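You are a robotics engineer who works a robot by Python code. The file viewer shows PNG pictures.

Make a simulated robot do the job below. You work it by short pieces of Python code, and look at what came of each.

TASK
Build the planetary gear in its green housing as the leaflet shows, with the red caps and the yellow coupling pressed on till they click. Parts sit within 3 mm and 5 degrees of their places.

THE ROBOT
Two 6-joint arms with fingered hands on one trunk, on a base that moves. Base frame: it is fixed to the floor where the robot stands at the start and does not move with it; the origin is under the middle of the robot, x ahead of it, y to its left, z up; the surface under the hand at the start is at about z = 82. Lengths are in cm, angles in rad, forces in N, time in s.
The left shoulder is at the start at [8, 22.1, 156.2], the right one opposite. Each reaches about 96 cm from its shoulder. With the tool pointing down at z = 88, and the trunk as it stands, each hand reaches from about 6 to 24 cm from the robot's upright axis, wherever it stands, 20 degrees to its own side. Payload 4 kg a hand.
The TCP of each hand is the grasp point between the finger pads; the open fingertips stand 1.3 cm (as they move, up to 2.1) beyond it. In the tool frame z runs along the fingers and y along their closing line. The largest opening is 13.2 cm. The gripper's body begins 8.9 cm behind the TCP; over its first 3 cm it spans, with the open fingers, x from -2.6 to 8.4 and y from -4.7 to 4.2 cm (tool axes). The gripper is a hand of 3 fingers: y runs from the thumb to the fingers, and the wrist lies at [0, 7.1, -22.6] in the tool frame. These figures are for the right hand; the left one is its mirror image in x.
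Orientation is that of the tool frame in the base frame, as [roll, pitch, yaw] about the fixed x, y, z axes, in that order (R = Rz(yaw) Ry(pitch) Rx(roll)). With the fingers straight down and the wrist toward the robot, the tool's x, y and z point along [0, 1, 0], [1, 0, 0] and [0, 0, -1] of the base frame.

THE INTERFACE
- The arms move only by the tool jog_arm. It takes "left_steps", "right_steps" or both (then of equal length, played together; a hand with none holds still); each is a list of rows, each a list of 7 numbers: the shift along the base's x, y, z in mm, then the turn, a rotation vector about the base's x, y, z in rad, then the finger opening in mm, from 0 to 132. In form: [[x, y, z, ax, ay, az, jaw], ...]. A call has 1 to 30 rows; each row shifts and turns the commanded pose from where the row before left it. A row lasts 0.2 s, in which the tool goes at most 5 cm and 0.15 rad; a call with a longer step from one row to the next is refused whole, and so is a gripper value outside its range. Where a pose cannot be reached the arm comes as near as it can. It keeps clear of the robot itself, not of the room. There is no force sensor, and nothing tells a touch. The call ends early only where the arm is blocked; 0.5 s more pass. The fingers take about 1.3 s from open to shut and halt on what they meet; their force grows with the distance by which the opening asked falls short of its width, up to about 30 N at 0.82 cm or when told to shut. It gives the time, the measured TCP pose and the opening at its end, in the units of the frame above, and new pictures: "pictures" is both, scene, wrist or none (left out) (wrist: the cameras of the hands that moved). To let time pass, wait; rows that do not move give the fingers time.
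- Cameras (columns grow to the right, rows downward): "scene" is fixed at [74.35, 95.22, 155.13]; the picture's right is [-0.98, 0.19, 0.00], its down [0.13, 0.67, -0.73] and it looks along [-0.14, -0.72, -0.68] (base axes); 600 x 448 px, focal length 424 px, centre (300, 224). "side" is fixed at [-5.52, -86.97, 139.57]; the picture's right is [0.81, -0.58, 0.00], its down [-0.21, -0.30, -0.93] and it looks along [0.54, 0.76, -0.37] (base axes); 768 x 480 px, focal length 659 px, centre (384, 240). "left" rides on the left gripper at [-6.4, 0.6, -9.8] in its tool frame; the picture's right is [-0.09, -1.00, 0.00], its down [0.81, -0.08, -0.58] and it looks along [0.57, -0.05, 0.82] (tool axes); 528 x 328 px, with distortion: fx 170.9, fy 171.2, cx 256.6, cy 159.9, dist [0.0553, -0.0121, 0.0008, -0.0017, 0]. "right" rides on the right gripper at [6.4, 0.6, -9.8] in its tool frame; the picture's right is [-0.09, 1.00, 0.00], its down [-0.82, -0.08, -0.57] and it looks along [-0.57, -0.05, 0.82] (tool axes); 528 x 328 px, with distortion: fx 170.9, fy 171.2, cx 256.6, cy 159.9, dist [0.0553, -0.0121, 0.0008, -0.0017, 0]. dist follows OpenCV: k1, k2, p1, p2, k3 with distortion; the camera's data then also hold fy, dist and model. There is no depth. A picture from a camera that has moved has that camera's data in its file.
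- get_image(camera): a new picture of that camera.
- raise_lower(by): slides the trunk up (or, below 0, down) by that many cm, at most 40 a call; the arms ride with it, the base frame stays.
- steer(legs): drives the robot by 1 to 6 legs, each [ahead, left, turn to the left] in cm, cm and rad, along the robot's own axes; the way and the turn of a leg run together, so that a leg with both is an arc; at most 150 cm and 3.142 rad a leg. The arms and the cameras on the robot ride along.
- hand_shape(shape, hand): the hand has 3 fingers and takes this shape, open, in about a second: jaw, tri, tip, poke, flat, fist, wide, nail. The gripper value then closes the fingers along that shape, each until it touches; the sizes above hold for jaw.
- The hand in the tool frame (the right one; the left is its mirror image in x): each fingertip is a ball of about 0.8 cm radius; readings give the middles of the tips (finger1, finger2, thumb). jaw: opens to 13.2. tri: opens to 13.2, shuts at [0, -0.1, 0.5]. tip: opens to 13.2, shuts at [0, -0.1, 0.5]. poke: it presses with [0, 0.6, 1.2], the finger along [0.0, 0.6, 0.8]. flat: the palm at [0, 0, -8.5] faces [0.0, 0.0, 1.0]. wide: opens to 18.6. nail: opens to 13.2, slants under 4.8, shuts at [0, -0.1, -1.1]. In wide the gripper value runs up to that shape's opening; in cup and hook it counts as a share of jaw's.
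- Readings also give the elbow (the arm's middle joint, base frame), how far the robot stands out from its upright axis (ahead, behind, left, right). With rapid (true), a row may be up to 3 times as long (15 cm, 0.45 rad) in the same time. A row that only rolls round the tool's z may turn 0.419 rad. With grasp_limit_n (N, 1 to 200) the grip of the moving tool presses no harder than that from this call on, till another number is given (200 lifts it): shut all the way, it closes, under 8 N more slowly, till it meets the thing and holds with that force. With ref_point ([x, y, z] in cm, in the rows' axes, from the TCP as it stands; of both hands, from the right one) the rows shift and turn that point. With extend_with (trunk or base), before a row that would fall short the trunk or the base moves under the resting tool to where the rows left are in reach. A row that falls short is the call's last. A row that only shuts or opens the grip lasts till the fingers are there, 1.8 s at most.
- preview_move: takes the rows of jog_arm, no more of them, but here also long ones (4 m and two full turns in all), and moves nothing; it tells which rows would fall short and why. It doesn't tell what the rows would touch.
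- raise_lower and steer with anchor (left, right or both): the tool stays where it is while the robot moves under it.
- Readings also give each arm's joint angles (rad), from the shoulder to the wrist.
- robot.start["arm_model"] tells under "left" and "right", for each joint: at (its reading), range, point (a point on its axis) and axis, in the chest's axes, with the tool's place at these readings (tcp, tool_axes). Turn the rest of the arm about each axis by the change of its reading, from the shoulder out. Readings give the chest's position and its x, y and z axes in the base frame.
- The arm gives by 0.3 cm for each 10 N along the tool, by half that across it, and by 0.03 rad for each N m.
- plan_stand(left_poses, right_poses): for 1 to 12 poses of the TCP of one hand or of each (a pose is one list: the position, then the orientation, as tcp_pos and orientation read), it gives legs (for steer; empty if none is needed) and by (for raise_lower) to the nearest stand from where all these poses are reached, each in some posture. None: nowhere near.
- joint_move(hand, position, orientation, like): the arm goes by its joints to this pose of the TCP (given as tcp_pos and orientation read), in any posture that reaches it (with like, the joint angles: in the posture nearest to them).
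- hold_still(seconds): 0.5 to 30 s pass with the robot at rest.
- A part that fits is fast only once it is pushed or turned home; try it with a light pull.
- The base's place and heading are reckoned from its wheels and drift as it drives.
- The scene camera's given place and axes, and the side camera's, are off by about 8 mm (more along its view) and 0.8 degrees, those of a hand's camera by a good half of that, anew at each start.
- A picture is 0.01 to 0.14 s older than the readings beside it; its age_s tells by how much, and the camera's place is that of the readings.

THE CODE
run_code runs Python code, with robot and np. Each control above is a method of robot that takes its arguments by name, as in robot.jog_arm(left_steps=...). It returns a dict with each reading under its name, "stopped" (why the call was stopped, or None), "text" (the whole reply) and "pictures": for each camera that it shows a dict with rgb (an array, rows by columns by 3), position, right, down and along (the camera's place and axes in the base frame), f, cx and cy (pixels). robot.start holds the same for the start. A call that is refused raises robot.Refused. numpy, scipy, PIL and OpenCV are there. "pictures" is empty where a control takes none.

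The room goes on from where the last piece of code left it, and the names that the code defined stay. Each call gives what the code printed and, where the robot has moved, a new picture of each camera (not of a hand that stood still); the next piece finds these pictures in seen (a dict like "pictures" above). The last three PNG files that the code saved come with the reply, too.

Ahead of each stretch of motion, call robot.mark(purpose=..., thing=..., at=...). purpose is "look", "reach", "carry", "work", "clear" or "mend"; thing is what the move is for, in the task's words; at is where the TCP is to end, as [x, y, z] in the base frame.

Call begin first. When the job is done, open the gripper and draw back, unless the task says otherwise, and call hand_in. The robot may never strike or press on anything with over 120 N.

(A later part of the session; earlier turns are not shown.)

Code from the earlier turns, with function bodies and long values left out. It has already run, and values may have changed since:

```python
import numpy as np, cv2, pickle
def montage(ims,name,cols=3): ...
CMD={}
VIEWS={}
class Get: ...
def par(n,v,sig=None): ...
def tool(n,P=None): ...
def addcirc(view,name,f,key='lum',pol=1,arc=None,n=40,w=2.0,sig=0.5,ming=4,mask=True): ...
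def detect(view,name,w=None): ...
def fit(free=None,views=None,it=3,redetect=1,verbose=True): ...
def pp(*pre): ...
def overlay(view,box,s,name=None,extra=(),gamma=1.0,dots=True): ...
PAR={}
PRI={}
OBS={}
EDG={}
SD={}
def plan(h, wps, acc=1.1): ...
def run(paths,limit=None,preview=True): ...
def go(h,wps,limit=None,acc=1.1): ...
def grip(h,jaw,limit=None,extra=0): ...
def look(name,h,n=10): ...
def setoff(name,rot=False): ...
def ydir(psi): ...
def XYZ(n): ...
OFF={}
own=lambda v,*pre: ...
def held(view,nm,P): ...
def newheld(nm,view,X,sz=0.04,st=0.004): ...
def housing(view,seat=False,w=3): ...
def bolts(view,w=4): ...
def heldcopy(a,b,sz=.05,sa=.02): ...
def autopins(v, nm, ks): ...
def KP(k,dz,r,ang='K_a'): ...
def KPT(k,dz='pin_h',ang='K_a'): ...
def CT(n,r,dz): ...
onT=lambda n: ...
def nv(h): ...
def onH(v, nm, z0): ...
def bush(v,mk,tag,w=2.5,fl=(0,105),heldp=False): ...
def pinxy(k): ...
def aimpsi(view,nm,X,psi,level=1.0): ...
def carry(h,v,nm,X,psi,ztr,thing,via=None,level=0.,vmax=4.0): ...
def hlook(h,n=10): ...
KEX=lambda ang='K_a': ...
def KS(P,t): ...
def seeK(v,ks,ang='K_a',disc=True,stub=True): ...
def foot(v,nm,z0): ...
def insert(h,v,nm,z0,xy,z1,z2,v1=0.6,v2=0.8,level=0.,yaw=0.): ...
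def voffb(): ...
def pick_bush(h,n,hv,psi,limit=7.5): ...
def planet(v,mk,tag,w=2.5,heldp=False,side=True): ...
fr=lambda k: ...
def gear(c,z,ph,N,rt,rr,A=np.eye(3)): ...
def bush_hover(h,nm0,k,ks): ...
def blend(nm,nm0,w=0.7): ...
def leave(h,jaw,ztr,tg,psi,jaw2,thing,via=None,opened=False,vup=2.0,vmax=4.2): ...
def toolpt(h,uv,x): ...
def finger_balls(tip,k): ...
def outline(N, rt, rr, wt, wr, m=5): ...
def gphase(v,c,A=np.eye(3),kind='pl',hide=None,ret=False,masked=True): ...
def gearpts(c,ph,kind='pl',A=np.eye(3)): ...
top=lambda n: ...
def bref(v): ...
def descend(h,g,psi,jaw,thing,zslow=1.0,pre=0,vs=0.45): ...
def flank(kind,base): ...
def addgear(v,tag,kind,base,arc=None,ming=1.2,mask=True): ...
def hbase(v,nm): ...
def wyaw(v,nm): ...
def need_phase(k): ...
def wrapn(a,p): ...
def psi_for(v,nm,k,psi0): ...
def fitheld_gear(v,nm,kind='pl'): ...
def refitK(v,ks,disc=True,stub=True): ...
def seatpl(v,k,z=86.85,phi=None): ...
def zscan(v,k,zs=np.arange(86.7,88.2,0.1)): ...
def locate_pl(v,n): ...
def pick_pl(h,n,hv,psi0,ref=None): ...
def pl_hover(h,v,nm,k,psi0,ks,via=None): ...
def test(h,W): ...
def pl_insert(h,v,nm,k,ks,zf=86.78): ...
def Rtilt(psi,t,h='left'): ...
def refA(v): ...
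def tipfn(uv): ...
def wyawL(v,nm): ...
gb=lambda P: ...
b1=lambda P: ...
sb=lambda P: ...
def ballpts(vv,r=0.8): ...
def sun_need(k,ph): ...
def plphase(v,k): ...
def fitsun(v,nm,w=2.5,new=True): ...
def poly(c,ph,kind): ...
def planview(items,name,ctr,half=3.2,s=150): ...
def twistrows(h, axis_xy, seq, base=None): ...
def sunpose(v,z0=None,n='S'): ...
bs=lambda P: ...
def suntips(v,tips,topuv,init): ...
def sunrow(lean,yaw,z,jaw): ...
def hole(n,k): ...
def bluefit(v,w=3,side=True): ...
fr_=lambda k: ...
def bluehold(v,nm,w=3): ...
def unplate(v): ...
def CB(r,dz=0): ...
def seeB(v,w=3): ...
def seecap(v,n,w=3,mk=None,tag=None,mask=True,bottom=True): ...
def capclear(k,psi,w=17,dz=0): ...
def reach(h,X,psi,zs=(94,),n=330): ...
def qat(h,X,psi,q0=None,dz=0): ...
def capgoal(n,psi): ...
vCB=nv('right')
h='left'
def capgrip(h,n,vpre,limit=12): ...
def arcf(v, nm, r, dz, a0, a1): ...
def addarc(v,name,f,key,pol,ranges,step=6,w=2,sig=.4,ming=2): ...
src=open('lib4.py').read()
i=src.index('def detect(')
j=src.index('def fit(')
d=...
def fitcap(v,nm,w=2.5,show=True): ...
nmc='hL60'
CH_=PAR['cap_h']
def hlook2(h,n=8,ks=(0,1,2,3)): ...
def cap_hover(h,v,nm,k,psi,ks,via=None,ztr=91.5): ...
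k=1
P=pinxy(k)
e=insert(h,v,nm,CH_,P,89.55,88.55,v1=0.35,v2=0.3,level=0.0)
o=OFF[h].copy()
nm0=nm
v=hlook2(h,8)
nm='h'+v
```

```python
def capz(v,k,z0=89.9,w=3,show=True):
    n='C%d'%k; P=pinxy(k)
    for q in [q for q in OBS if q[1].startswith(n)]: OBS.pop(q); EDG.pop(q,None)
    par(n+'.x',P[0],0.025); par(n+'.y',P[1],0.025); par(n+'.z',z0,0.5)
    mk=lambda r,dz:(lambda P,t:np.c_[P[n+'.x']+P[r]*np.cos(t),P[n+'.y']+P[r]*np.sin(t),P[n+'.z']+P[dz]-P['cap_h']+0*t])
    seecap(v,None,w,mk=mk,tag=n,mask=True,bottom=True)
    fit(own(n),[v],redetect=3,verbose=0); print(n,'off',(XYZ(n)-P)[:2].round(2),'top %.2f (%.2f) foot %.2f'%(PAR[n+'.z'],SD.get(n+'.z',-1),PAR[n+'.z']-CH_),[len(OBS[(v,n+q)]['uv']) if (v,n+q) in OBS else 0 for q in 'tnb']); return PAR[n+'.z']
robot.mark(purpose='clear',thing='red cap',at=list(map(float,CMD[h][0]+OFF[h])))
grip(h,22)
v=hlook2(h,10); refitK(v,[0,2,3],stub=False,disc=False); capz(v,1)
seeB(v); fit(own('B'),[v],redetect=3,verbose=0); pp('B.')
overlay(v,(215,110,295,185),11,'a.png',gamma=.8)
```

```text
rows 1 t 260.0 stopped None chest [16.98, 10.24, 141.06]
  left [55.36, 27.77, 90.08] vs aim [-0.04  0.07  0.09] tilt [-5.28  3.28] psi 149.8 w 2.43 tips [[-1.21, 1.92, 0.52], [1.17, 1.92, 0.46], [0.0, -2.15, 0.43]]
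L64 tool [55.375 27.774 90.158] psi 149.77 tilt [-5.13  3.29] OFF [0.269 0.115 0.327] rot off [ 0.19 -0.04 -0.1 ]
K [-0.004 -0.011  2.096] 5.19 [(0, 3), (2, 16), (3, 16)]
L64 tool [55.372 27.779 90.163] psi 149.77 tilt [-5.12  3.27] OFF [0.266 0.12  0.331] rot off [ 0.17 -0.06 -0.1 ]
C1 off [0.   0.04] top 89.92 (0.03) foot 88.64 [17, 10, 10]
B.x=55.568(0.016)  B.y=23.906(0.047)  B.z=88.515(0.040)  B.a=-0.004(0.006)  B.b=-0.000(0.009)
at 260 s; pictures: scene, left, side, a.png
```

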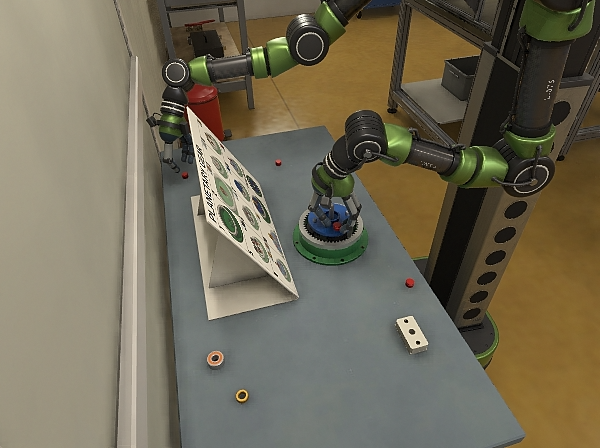

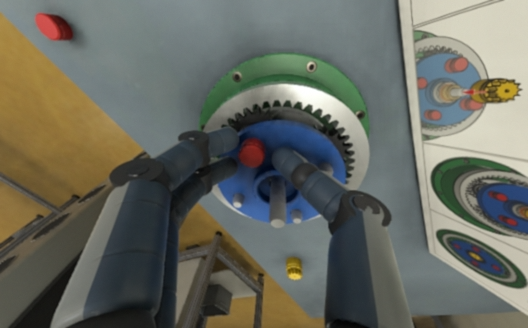

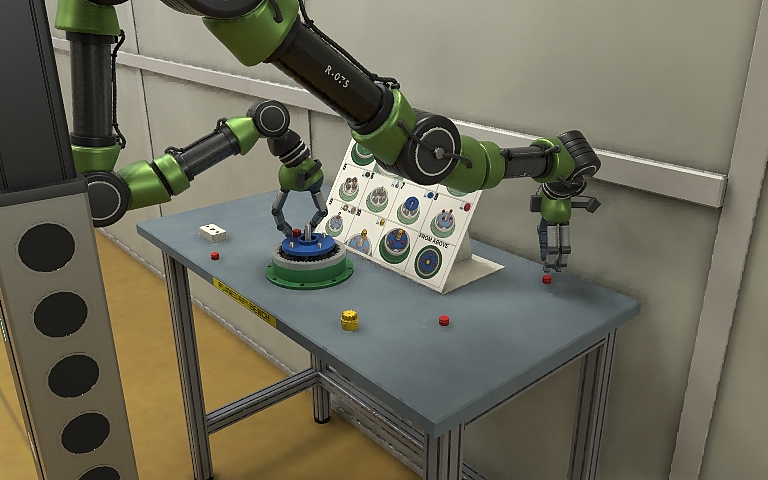

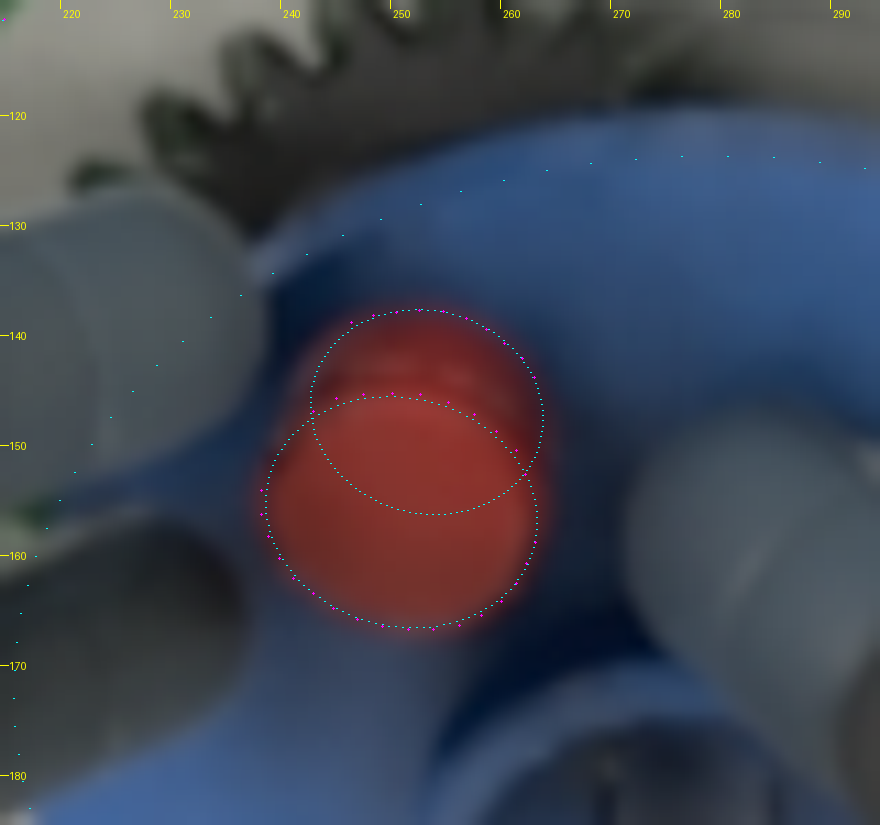

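```python
OFF[h]=np.array([0.29,0.08,0.14]); psi=150
def pressrows(h,k,psi,zlow,zc=91.35):
    P=pinxy(k); t0=CMD[h][0]+OFF[h]; g=np.array([P[0],P[1],0])+0.62*ydir(psi)
    p1=plan(h,[dict(p=[t0[0],t0[1],zc+0.15],v=1.0,r=0.4),dict(p=g+[0,0,zc+0.55],psi=psi,jaw=6,v=1.0)])
    save=CMD[h]; CMD[h]=[p1[-1][0],p1[-1][1],0]
    p2=plan(h,[dict(p=g+[0,0,zlow],v=0.4)]); CMD[h]=save
    return p1+[(p1[-1][0],p1[-1][1],0)]+p2,g
rows,g=pressrows(h,1,psi,90.2)
robot.mark(purpose='work',thing='red cap',at=list(map(float,g+[0,0,90.2])))
run({h:rows},limit=30)
def pressread(h,ks):
    o=OFF[h].copy(); v=hlook2(h,6); d=OFF[h]-o; OFF[h]=o; print('give',d,'force about %.0f N'%(d[2]/0.03))
    sv={k:PAR[k] for k in('K.x','K.y','K_a')}; 
    seeB(v); fit(own('B'),[v],redetect=3,verbose=0); pp('B.')
    overlay(v,(175,60,355,225),6,'a.png',KEX()[:8:2],gamma=.8,dots=False); return v
v=pressread(h,[0,2,3])
```

```text
rows 12 t 263.6 stopped None chest [17.02, 10.24, 140.98]
  left [54.86, 28.11, 90.51] vs aim [ 0.21 -0.09  0.31] tilt [0.45 0.14] psi 150.2 w 0.01 tips [[-1.2, -0.94, -0.1], [1.18, -0.76, -0.14], [0.01, 0.88, -0.38]]
L65 tool [54.715 28.222 90.412] psi 150.24 tilt [0.45 0.19] OFF [0.351 0.1   0.352] rot off [ 0.19 -0.45  0.24]
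give [0.061 0.02  0.212] force about 7 N
B.x=55.632(0.029)  B.y=23.966(0.064)  B.z=88.503(0.059)  B.a=-0.012(0.008)  B.b=-0.003(0.008)
at 264 s; pictures: scene, left, side, a.png
```

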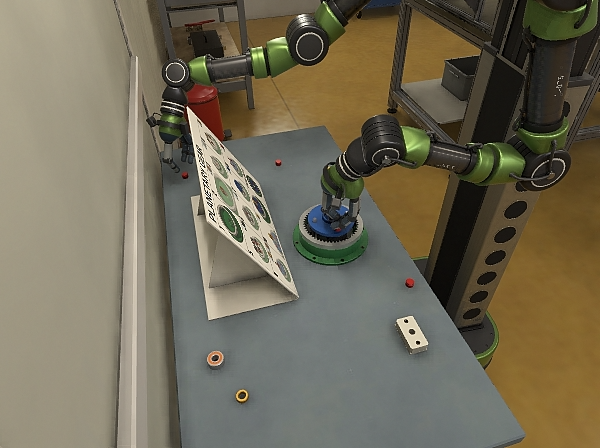

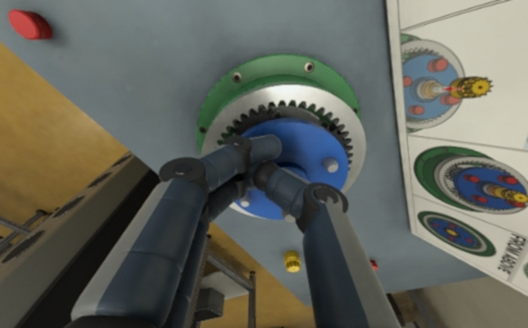

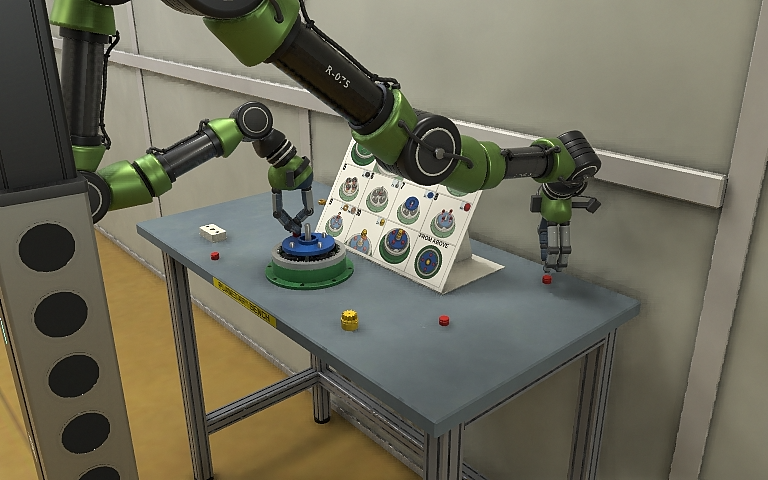

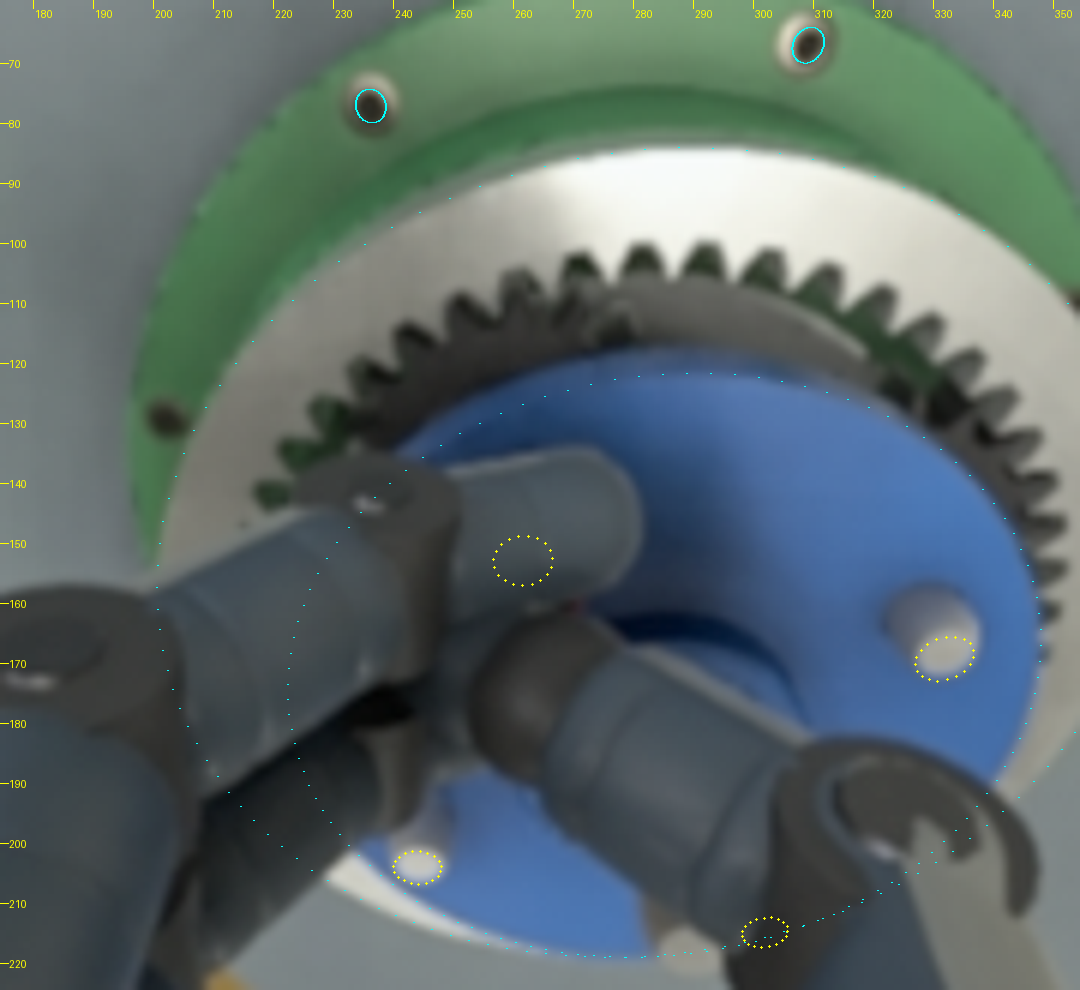

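```python
robot.mark(purpose='work',thing='red cap',at=list(map(float,g+[0,0,89.3])))
go(h,[dict(d=[0,0,-0.95],v=0.35)])
v=pressread(h,[0,2,3])
```

```text
rows 3 t 265.0 stopped None chest [16.78, 10.23, 141.1]
  left [54.71, 28.34, 90.14] vs aim [0.06 0.14 0.89] tilt [0.94 0.19] psi 150.2 w 0.01 tips [[-1.17, -0.87, -0.21], [1.24, -0.77, -0.15], [0.01, 0.88, -0.38]]
L66 tool [54.721 28.389 90.087] psi 150.34 tilt [1.02 0.18] OFF [0.356 0.266 0.977] rot off [ 0.18 -1.02  0.35]
give [0.066 0.186 0.837] force about 28 N
B.x=55.683(0.028)  B.y=24.053(0.057)  B.z=88.496(0.054)  B.a=-0.052(0.008)  B.b=0.011(0.008)
at 265 s; pictures: scene, left, side, a.png
```

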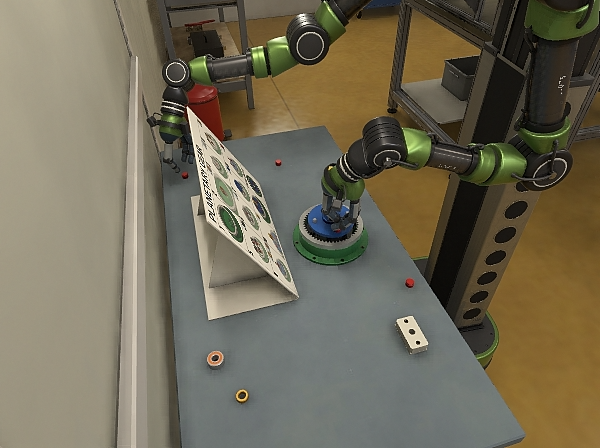

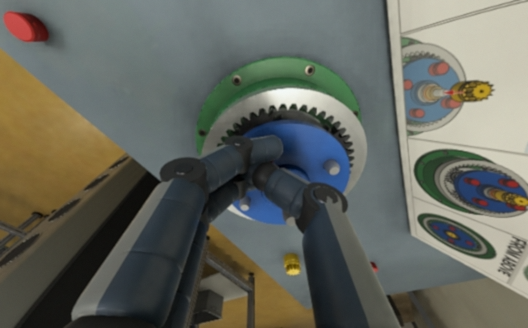

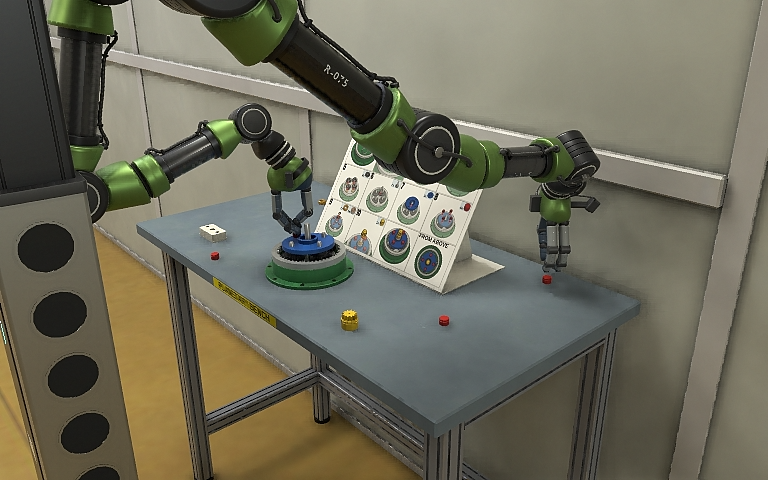

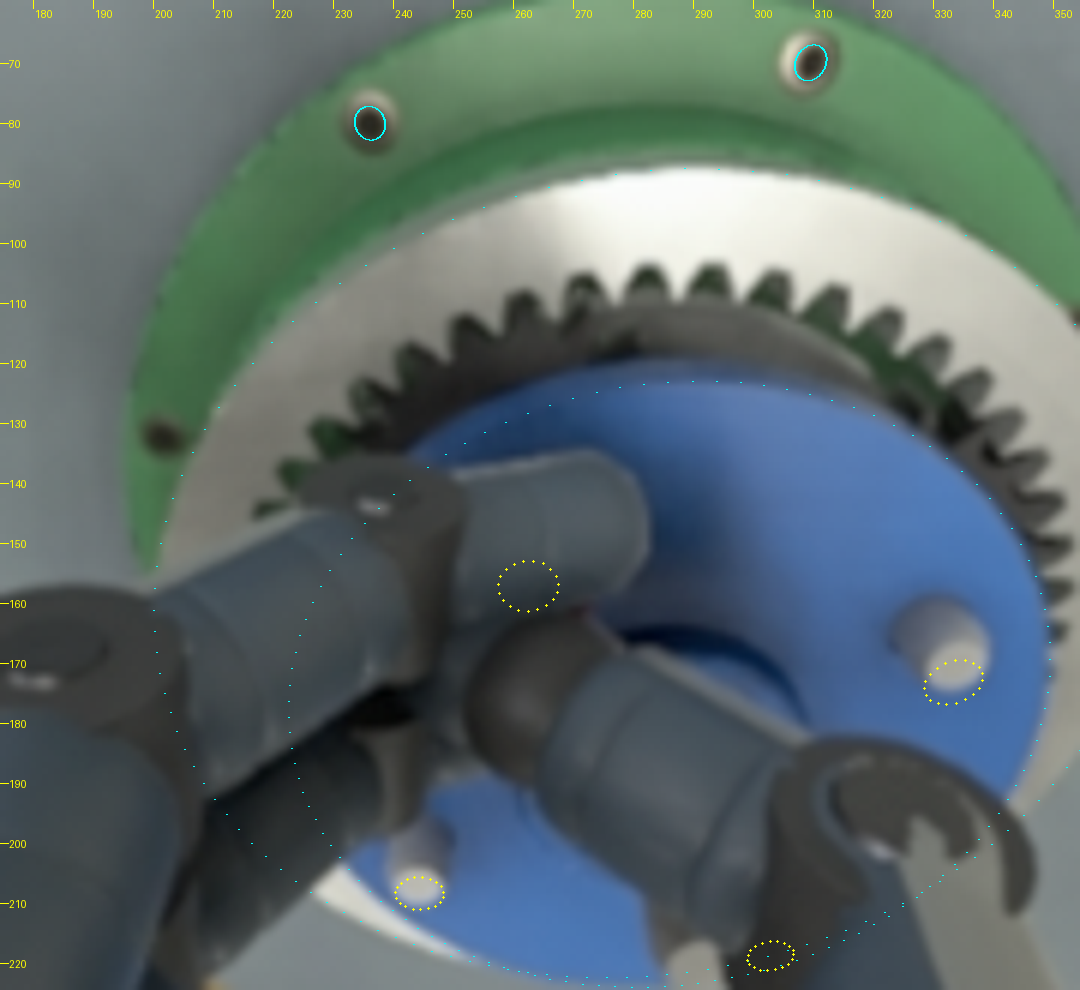

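```python
go(h,[dict(d=[0,0,-0.45],v=0.3)])
v=pressread(h,[0,2,3])
```

```text
rows 2 t 266.0 stopped None chest [16.74, 10.31, 140.96]
  left [54.79, 28.37, 90.05] vs aim [0.14 0.17 1.25] tilt [1.22 0.1 ] psi 150.4 w 0.01 tips [[-1.17, -0.87, -0.21], [1.2, -0.67, -0.07], [0.01, 0.88, -0.38]]
L67 tool [54.79  28.473 89.993] psi 150.46 tilt [1.19 0.18] OFF [0.426 0.351 1.333] rot off [ 0.17 -1.19  0.46]
give [0.136 0.271 1.193] force about 40 N
B.x=55.713(0.026)  B.y=24.150(0.049)  B.z=88.516(0.045)  B.a=-0.069(0.007)  B.b=0.015(0.008)
at 266 s; pictures: scene, side, a.png
```

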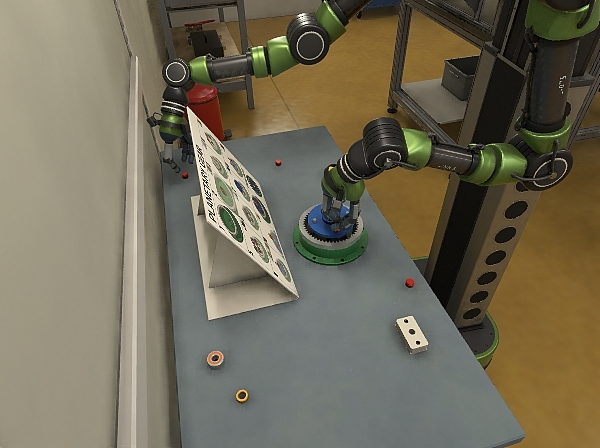

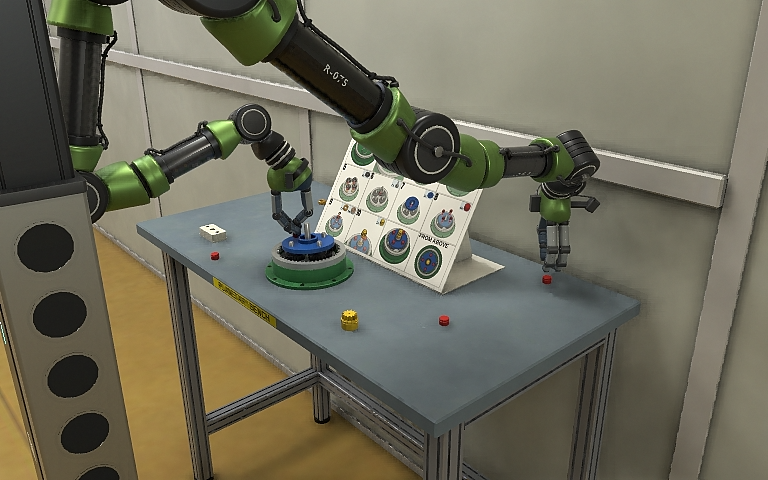

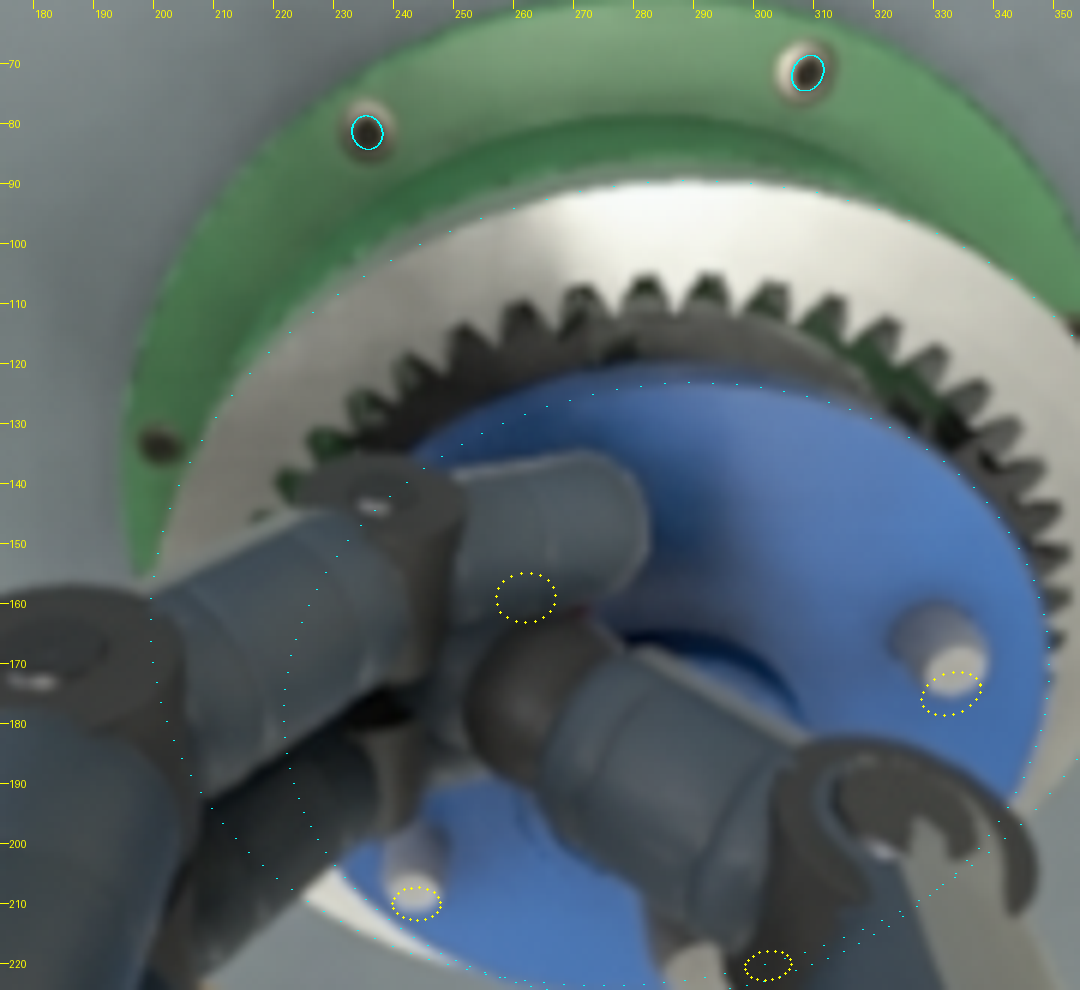

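```python
def regriprows(h,k,psi,zg=90.08):
    P=pinxy(k); t0=CMD[h][0]+OFF[h]; g=np.array([P[0],P[1],0])-0.33*ydir(psi)
    p1=plan(h,[dict(p=[t0[0],t0[1],90.8],v=0.7),dict(p=[t0[0],t0[1],91.7],v=0.9)])
    save=CMD[h]; CMD[h]=[p1[-1][0],p1[-1][1],22]
    p2=plan(h,[dict(p=g+[0,0,91.6],v=0.9,r=0.4),dict(p=g+[0,0,zg],v=0.7)]); CMD[h]=save
    return p1+[(p1[-1][0],p1[-1][1],22)]+p2,g+[0,0,zg]
rows,g=regriprows(h,1,psi)
robot.mark(purpose='work',thing='red cap',at=list(map(float,g)))
run({h:rows})
v=hlook2(h,10); refitK(v,[0,2,3],stub=False,disc=False); capz(v,1)
seeB(v); fit(own('B'),[v],redetect=3,verbose=0); pp('B.')
montage([overlay(v,(215,110,295,185),9,None,gamma=.8),overlay(v,(175,60,355,225),4,None,KEX()[:8:2],gamma=.8,dots=False)],'a.png',2)
```

```text
rows 10 t 269.3 stopped None chest [16.91, 10.16, 141.02]
  left [55.48, 27.76, 90.07] vs aim [ 0.    0.03 -0.01] tilt [0.16 0.1 ] psi 150.2 w 2.23 tips [[-1.19, 1.9, 0.46], [1.27, 1.87, 0.56], [0.03, -1.93, 0.4]]
L68 tool [55.545 27.83  90.061] psi 150.20 tilt [0.17 0.2 ] OFF [0.358 0.182 0.121] rot off [ 0.2  -0.17  0.2 ]
K [ 0.059 -0.036  2.096] 4.80 [(0, 5), (2, 16), (3, 16)]
L68 tool [55.539 27.838 90.072] psi 150.19 tilt [0.19 0.18] OFF [0.352 0.19  0.132] rot off [ 0.18 -0.19  0.19]
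C1 off [0.02 0.01] top 89.84 (0.03) foot 88.55 [16, 10, 10]
B.x=55.620(0.018)  B.y=24.126(0.029)  B.z=88.483(0.037)  B.a=-0.043(0.005)  B.b=-0.006(0.008)
at 269 s; pictures: scene, left, side, a.png
```

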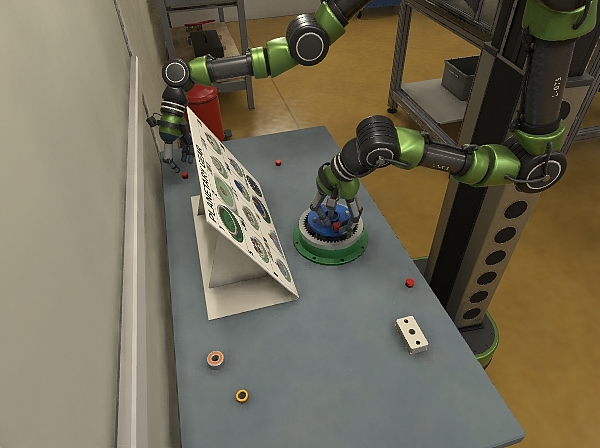

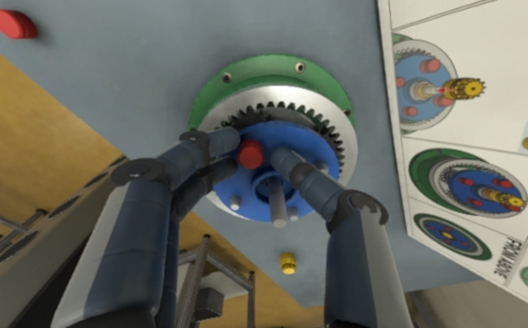

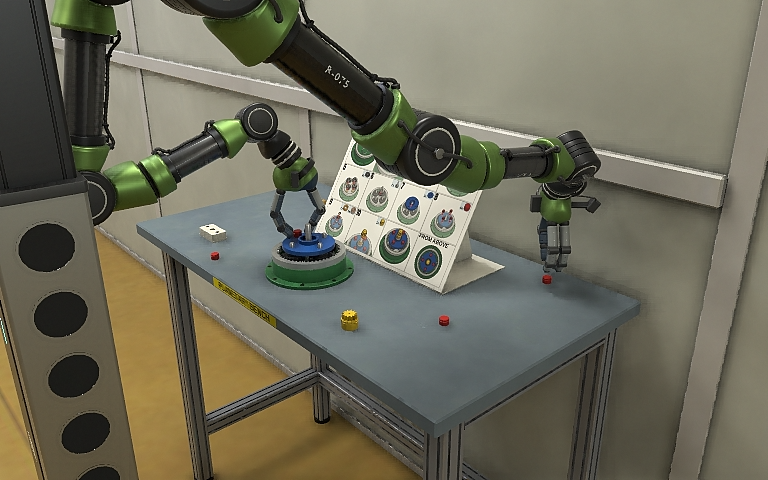

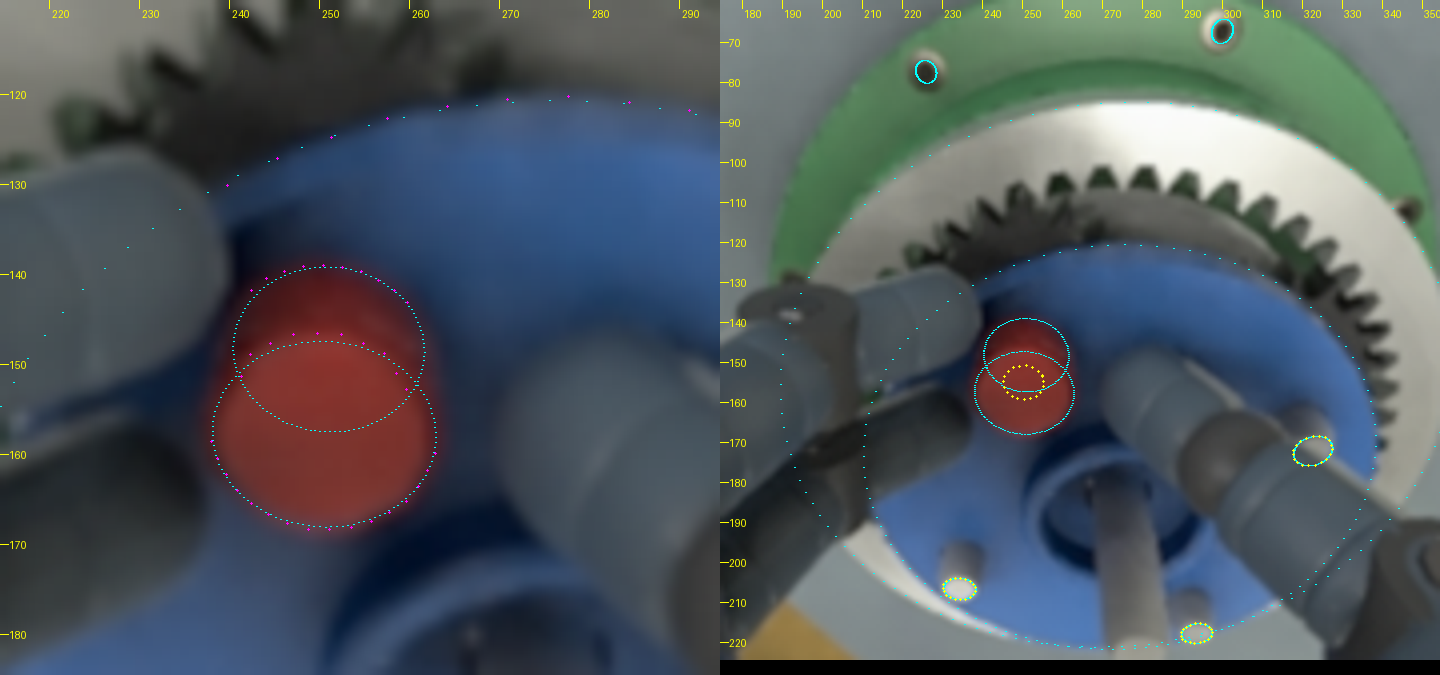

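```python
def seeB(v,w=3):
    addcirc(v,'Bo',CB('bl_r'),'blue',1,n=72,w=w,ming=3,arc=(95,180)); addcirc(v,'Bb',CB('bl_r','bl_0'),'blue',1,n=72,w=w,ming=3,arc=(0,60))
def fitB(v):
    par('B.x',PAR['K.x'],0.15); par('B.y',PAR['K.y'],0.15); par('B.z',88.52,0.3); par('B.a',0,0.05); par('B.b',0,0.05)
    seeB(v); fit(own('B'),[v],redetect=3,verbose=0); print('plate',(XYZ('B')-XYZ('seat')*[1,1,0]).round(2),'tilt',np.degrees([PAR['B.b'],-PAR['B.a']]).round(1))
fitB(v); v0=v
P_,R_,j_=CMD[h]
rows=[(P_,R_,0),(P_,R_,0)]+[(P_+[0,0,d],R_,0) for d in (0.15,0.3,0.45)]
robot.mark(purpose='work',thing='red cap',at=list(map(float,P_+OFF[h]+[0,0,0.45])))
run({h:rows},limit=5)
o=OFF[h].copy(); v=hlook2(h,8); print('give',OFF[h]-o); OFF[h]=o; fitB(v)
nm='h'+v; newheld(nm,v,XYZ('C1'),0.3,0.01); PRI[nm+'.x']=(PAR[nm+'.x'],0.04); fitcap(v,nm)
montage([overlay(v,(215,110,295,185),9,None,gamma=.8),overlay(v,(175,60,355,225),4,None,KEX()[:8:2],gamma=.8,dots=False)],'a.png',2)
```

```text
plate [-0.   -0.05 88.42] tilt [-0.4  0.8]
rows 5 t 271.4 stopped None chest [16.95, 10.15, 141.01]
  left [55.51, 27.69, 90.36] vs aim [-0.03 -0.15 -0.16] tilt [0.16 0.1 ] psi 150.2 w 0.8 tips [[-1.16, 1.16, 0.52], [1.2, 1.37, 0.6], [0.05, -1.33, 0.42]]
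L69 tool [55.521 27.748 90.299] psi 150.20 tilt [0.19 0.14] OFF [ 0.334  0.1   -0.091] rot off [ 0.14 -0.19  0.2 ]
give [-0.018 -0.089 -0.223]
plate [-0.02 -0.08 88.5 ] tilt [-1.4 -0.4]
hL69.x=0.001(0.031)  hL69.y=0.222(0.011)  hL69.z=0.271(0.048)  hL69.a=-0.002(0.009)  hL69.b=0.005(0.009)
n [14, 8, 12] foot [55.327 27.857 88.745] tilt [0.1 0. ]
at 271 s; pictures: scene, left, side, a.png
```

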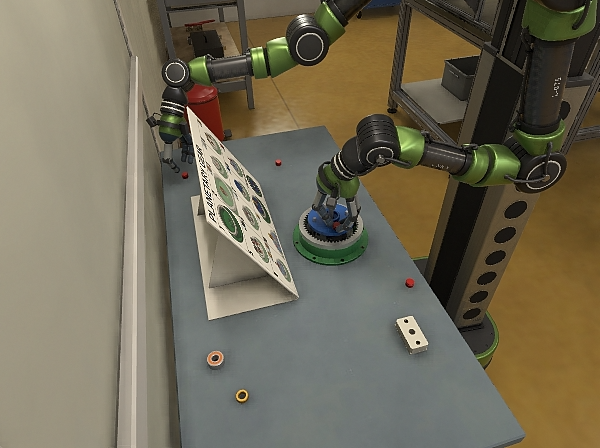

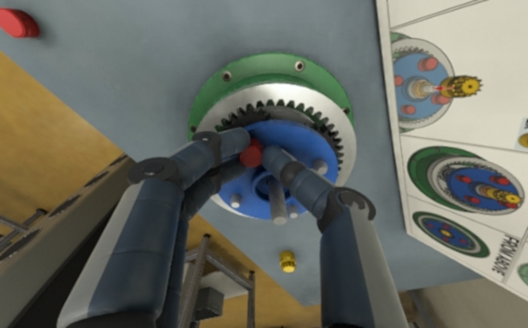

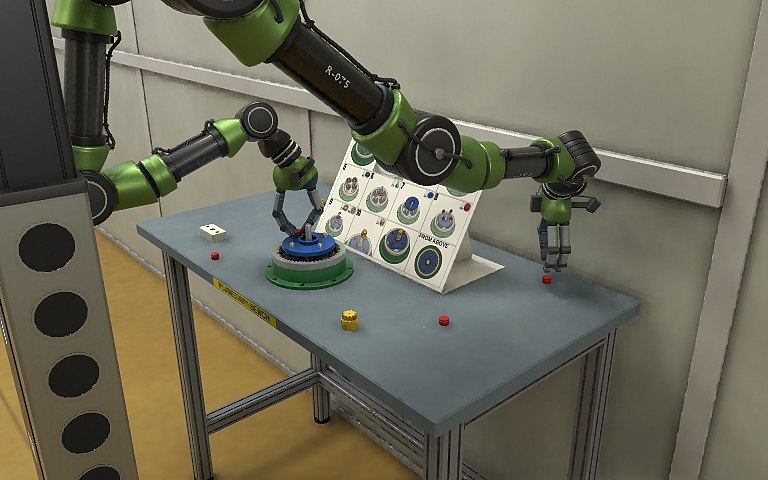

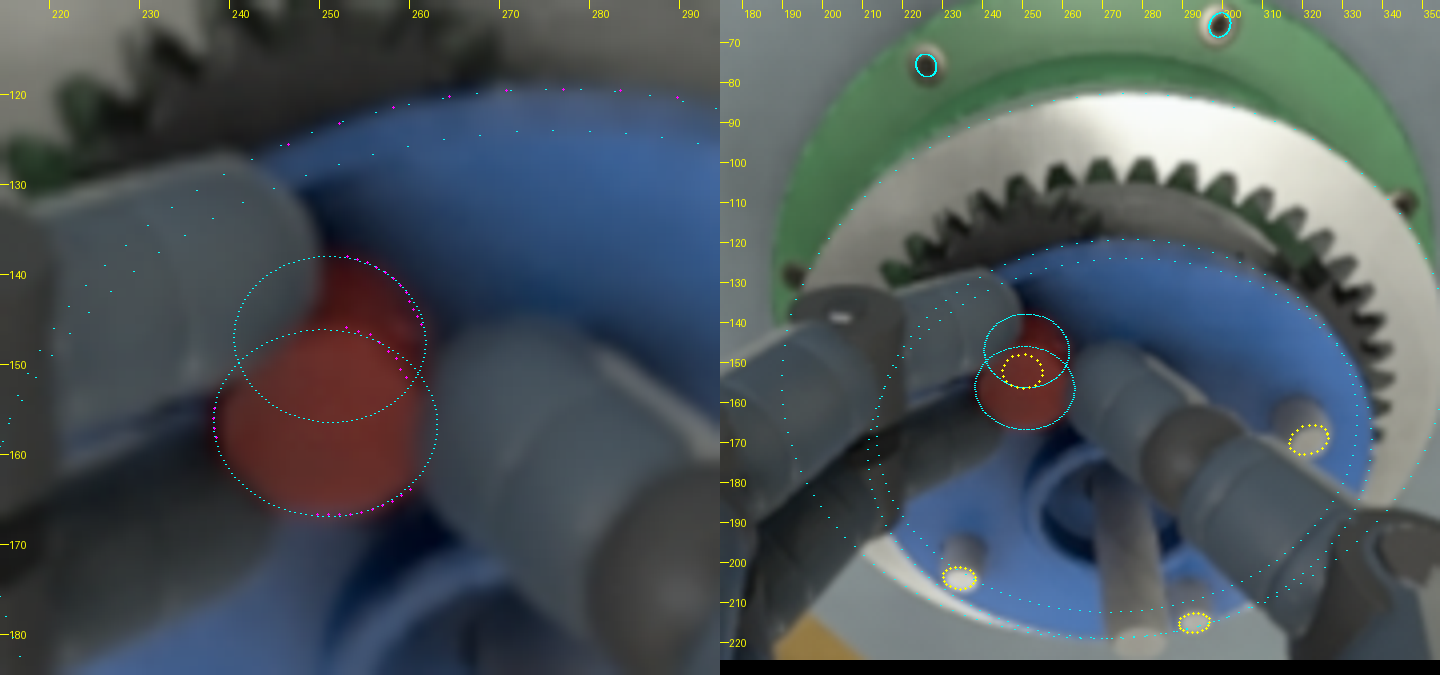

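```python
setoff(vCB); OFF['right'][2]=0.08
psiC=-122; gC=capgoal('capB',psiC)
pr=plan('right',[dict(p=gC+[0,0,2.2],psi=psiC,jaw=26,v=1.2),dict(p=gC+[0,0,0.9],v=0.9),dict(p=gC,v=0.45)])
h='left'; OFF[h]=np.array([0.32,0.15,0.08]); P_,R_,j_=CMD[h]; t0=P_+OFF[h]; tg=np.array([84.62,52.05,87.5])
pre=[(P_,R_,22)]; CMD[h]=[P_,R_,22]
W=[dict(p=[t0[0],t0[1],94],v=2.0,r=1.5,r2=4),dict(p=[63,52,93.5],psi=140,jaw=45,v=4.5,r=10),dict(p=[tg[0]-0.5,tg[1]+0.8,91.5],psi=132,jaw=52,v=4.5,r=3.5),dict(p=tg,v=2)]
pl=pre+plan(h,W); CMD[h]=[P_,R_,j_]; print(len(pl),len(pr))
pr=[tuple(CMD['right'])]*max(0,len(pl)-len(pr))+pr
robot.mark(purpose='reach',thing='red cap',at=list(map(float,gC)))
run({'left':pl,'right':pr})
vB2=nv('left'); look(vB2,'left',12)
h='right'; v=nv(h); look(v,h,8); seecap(v,'capB',3); fit(own(v),[v],redetect=3,verbose=0); setoff(v); print('miss',tool(v)[0]-gC)
overlay(v,(205,110,305,190),7,'a.png',gamma=.8,dots=False)
```

```text
R62 tool [90.839 -9.383 86.96 ] psi -122.12 tilt [0.06 0.07] OFF [0.307 0.253 0.19 ] rot off [ 0.02 -0.06  0.18]
20 5
rows 20 t 277.6 stopped None chest [17.19, 10.34, 141.1]
  left [84.52, 52.0, 87.49] vs aim [-0.1  -0.05 -0.01] tilt [0.19 0.05] psi 132.1 w 5.13 tips [[-1.19, 3.46, 0.46], [1.21, 3.25, 0.51], [-0.03, -3.43, 0.43]]
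  right [90.95, -9.38, 83.35] vs aim [ 0.09 -0.15 -0.06] tilt [0.18 0.06] psi -122.1 w 2.63 tips [[1.18, 2.03, 0.5], [-1.18, 2.02, 0.57], [-0.07, -2.17, 0.37]]
R63 tool [90.91  -9.318 83.41 ] psi -122.15 tilt [0.15 0.09] OFF [0.355 0.167 0.08 ] rot off [ 0.04 -0.15  0.15]
miss [ 0.048 -0.086  0.   ]
at 278 s; pictures: scene, right, left, side, a.png
```

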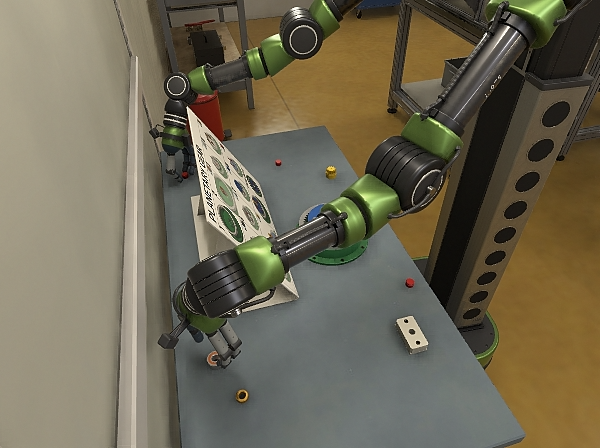

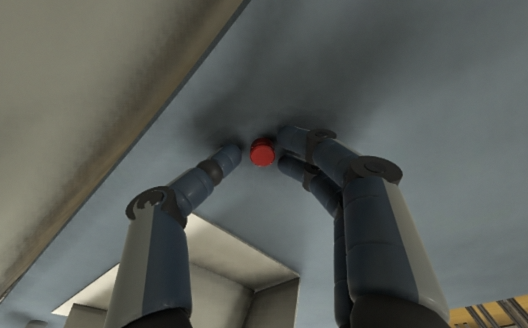

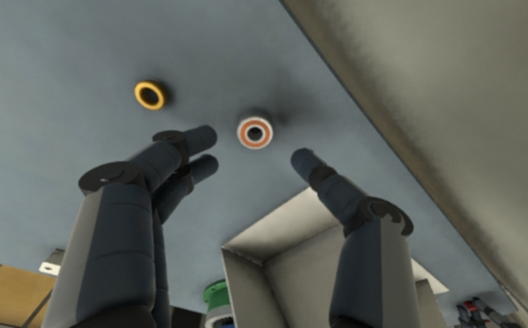

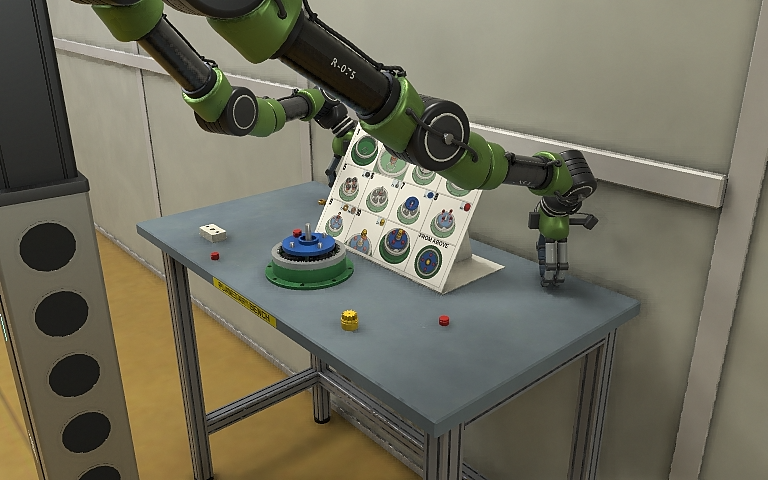

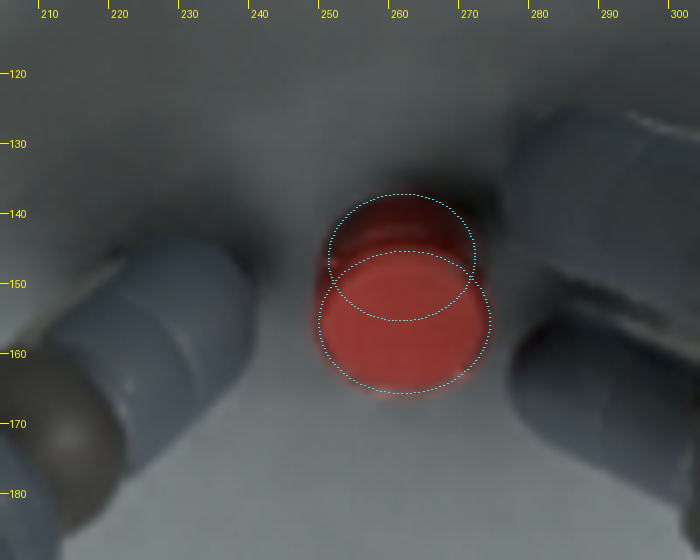

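```python
def capgrip(h,n,vpre,limit=12):
    r=grip(h,0,limit=limit,extra=1)
    v=nv(h); look(v,h,6)
    for i in range(3): PAR['%s.t%d'%(v,i)]=(tool(vpre)[0]-VIEWS[v]['T0'][0])[i]
    nm='h'+v; newheld(nm,v,[PAR[n+'.x'],PAR[n+'.y'],PAR['tab']+PAR['cap_h']],0.02,0.004)
    PAR[nm+'.x']=0; PAR[nm+'.y']=0.33; par(nm+'.a',0.06,0.08); par(nm+'.b',0,0.02)
    fitcap(v,nm,3); overlay(v,(225,115,295,180),10,'b.png',gamma=.8)
    assert 0.55<r[h+'_width']<1.15
    return v,nm
def cap_hover(h,v,nm,k,psi,ks,via=None,ztr=91.5,level=1.0):
    P=pinxy(k); carry(h,v,nm,[P[0],P[1],P[2]+0.55+CH_],psi,ztr+CH_,'red cap',via=via,level=level,vmax=4.4)
    nm0=nm; v=hlook2(h,10); nm='h'+v; heldcopy(nm0,nm,0.03,0.04); fitcap(v,nm); refitK(v,ks,stub=False,disc=False)
    print('foot - pin',foot(v,nm,CH_)-pinxy(k))
    montage([overlay(v,(230,110,295,180),10,None,KEX()[:8:2],gamma=.8),overlay(v,(165,40,355,215),4,None,KEX()[:8:2],gamma=.8,dots=False)],'a.png',2); return v,nm
v,nm=capgrip(h,'capB',v)
```

```text
rows 2 t 278.6 stopped None chest [17.11, 10.32, 141.01]
  right [90.82, -9.38, 83.55] vs aim [-0.09 -0.06  0.14] tilt [-0.27 -0.  ] psi -122.2 w 0.61 tips [[1.18, 1.28, 0.63], [-1.26, 1.79, 0.66], [-0.04, -1.2, 0.5]]
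hR64.x=-0.073(0.016)  hR64.y=0.464(0.014)  hR64.z=0.221(0.019)  hR64.a=0.026(0.027)  hR64.b=-0.025(0.014)
n [14, 8, 12] foot [90.584 -9.628 81.909] tilt [ 0.7 -2. ]
at 279 s; pictures: scene, right, side, b.png
```

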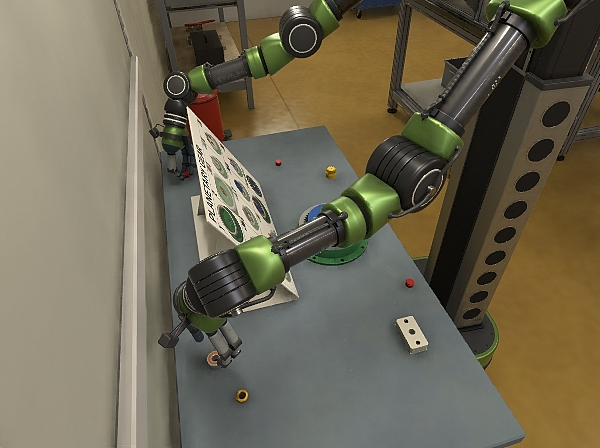

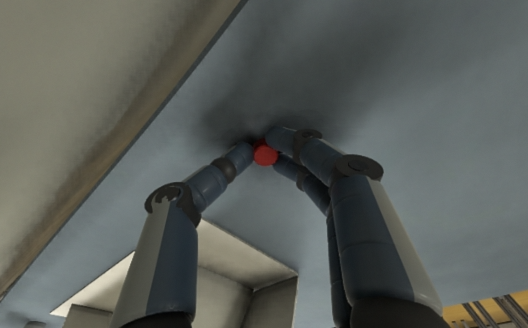

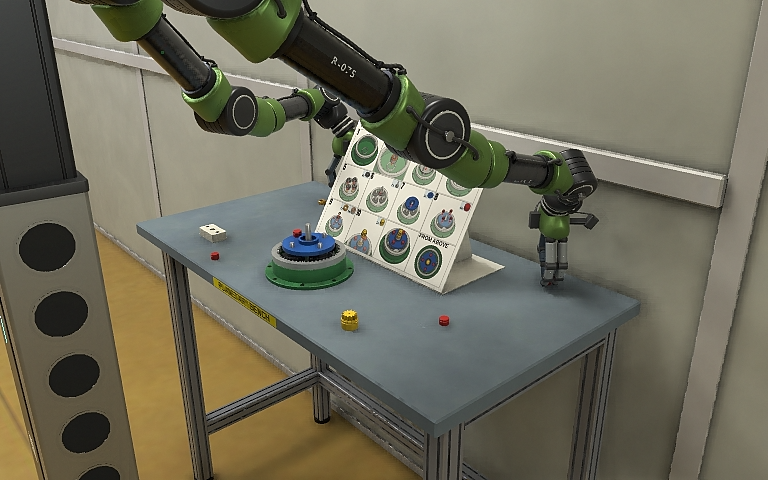

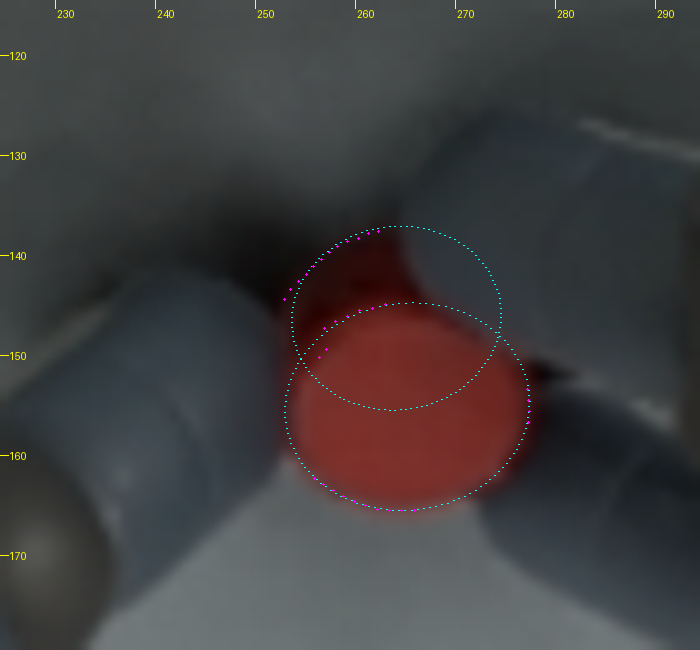

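```python
P_,R_,j_=CMD[h]
robot.mark(purpose='carry',thing='red cap',at=list(map(float,pinxy(3)+[0,0,2])))
r=run({h:[(P_+[0,0,0.1],R_,0),(P_+[0,0,0.1],R_,0)]},limit=16)
v=nv(h); look(v,h,6); nm0=nm; nm='h'+v; heldcopy(nm0,nm,0.06,0.08); PRI[nm+'.b']=(0,0.02); fitcap(v,nm,3); overlay(v,(225,115,295,180),10,'b.png',gamma=.8)
```

```text
rows 2 t 279.3 stopped None chest [17.07, 10.42, 141.01]
  right [90.89, -9.43, 83.44] vs aim [-0.02 -0.11 -0.07] tilt [-0.33 -0.1 ] psi -122.2 w 0.89 tips [[1.2, 1.02, 0.36], [-1.16, 1.57, 0.53], [0.01, -0.85, 0.36]]
hR65.x=-0.231(0.035)  hR65.y=0.595(0.015)  hR65.z=0.211(0.050)  hR65.a=0.098(0.030)  hR65.b=-0.001(0.016)
n [14, 7, 10] foot [90.504 -9.693 81.942] tilt [-2.7 -4.7]
at 279 s; pictures: scene, right, side, b.png
```

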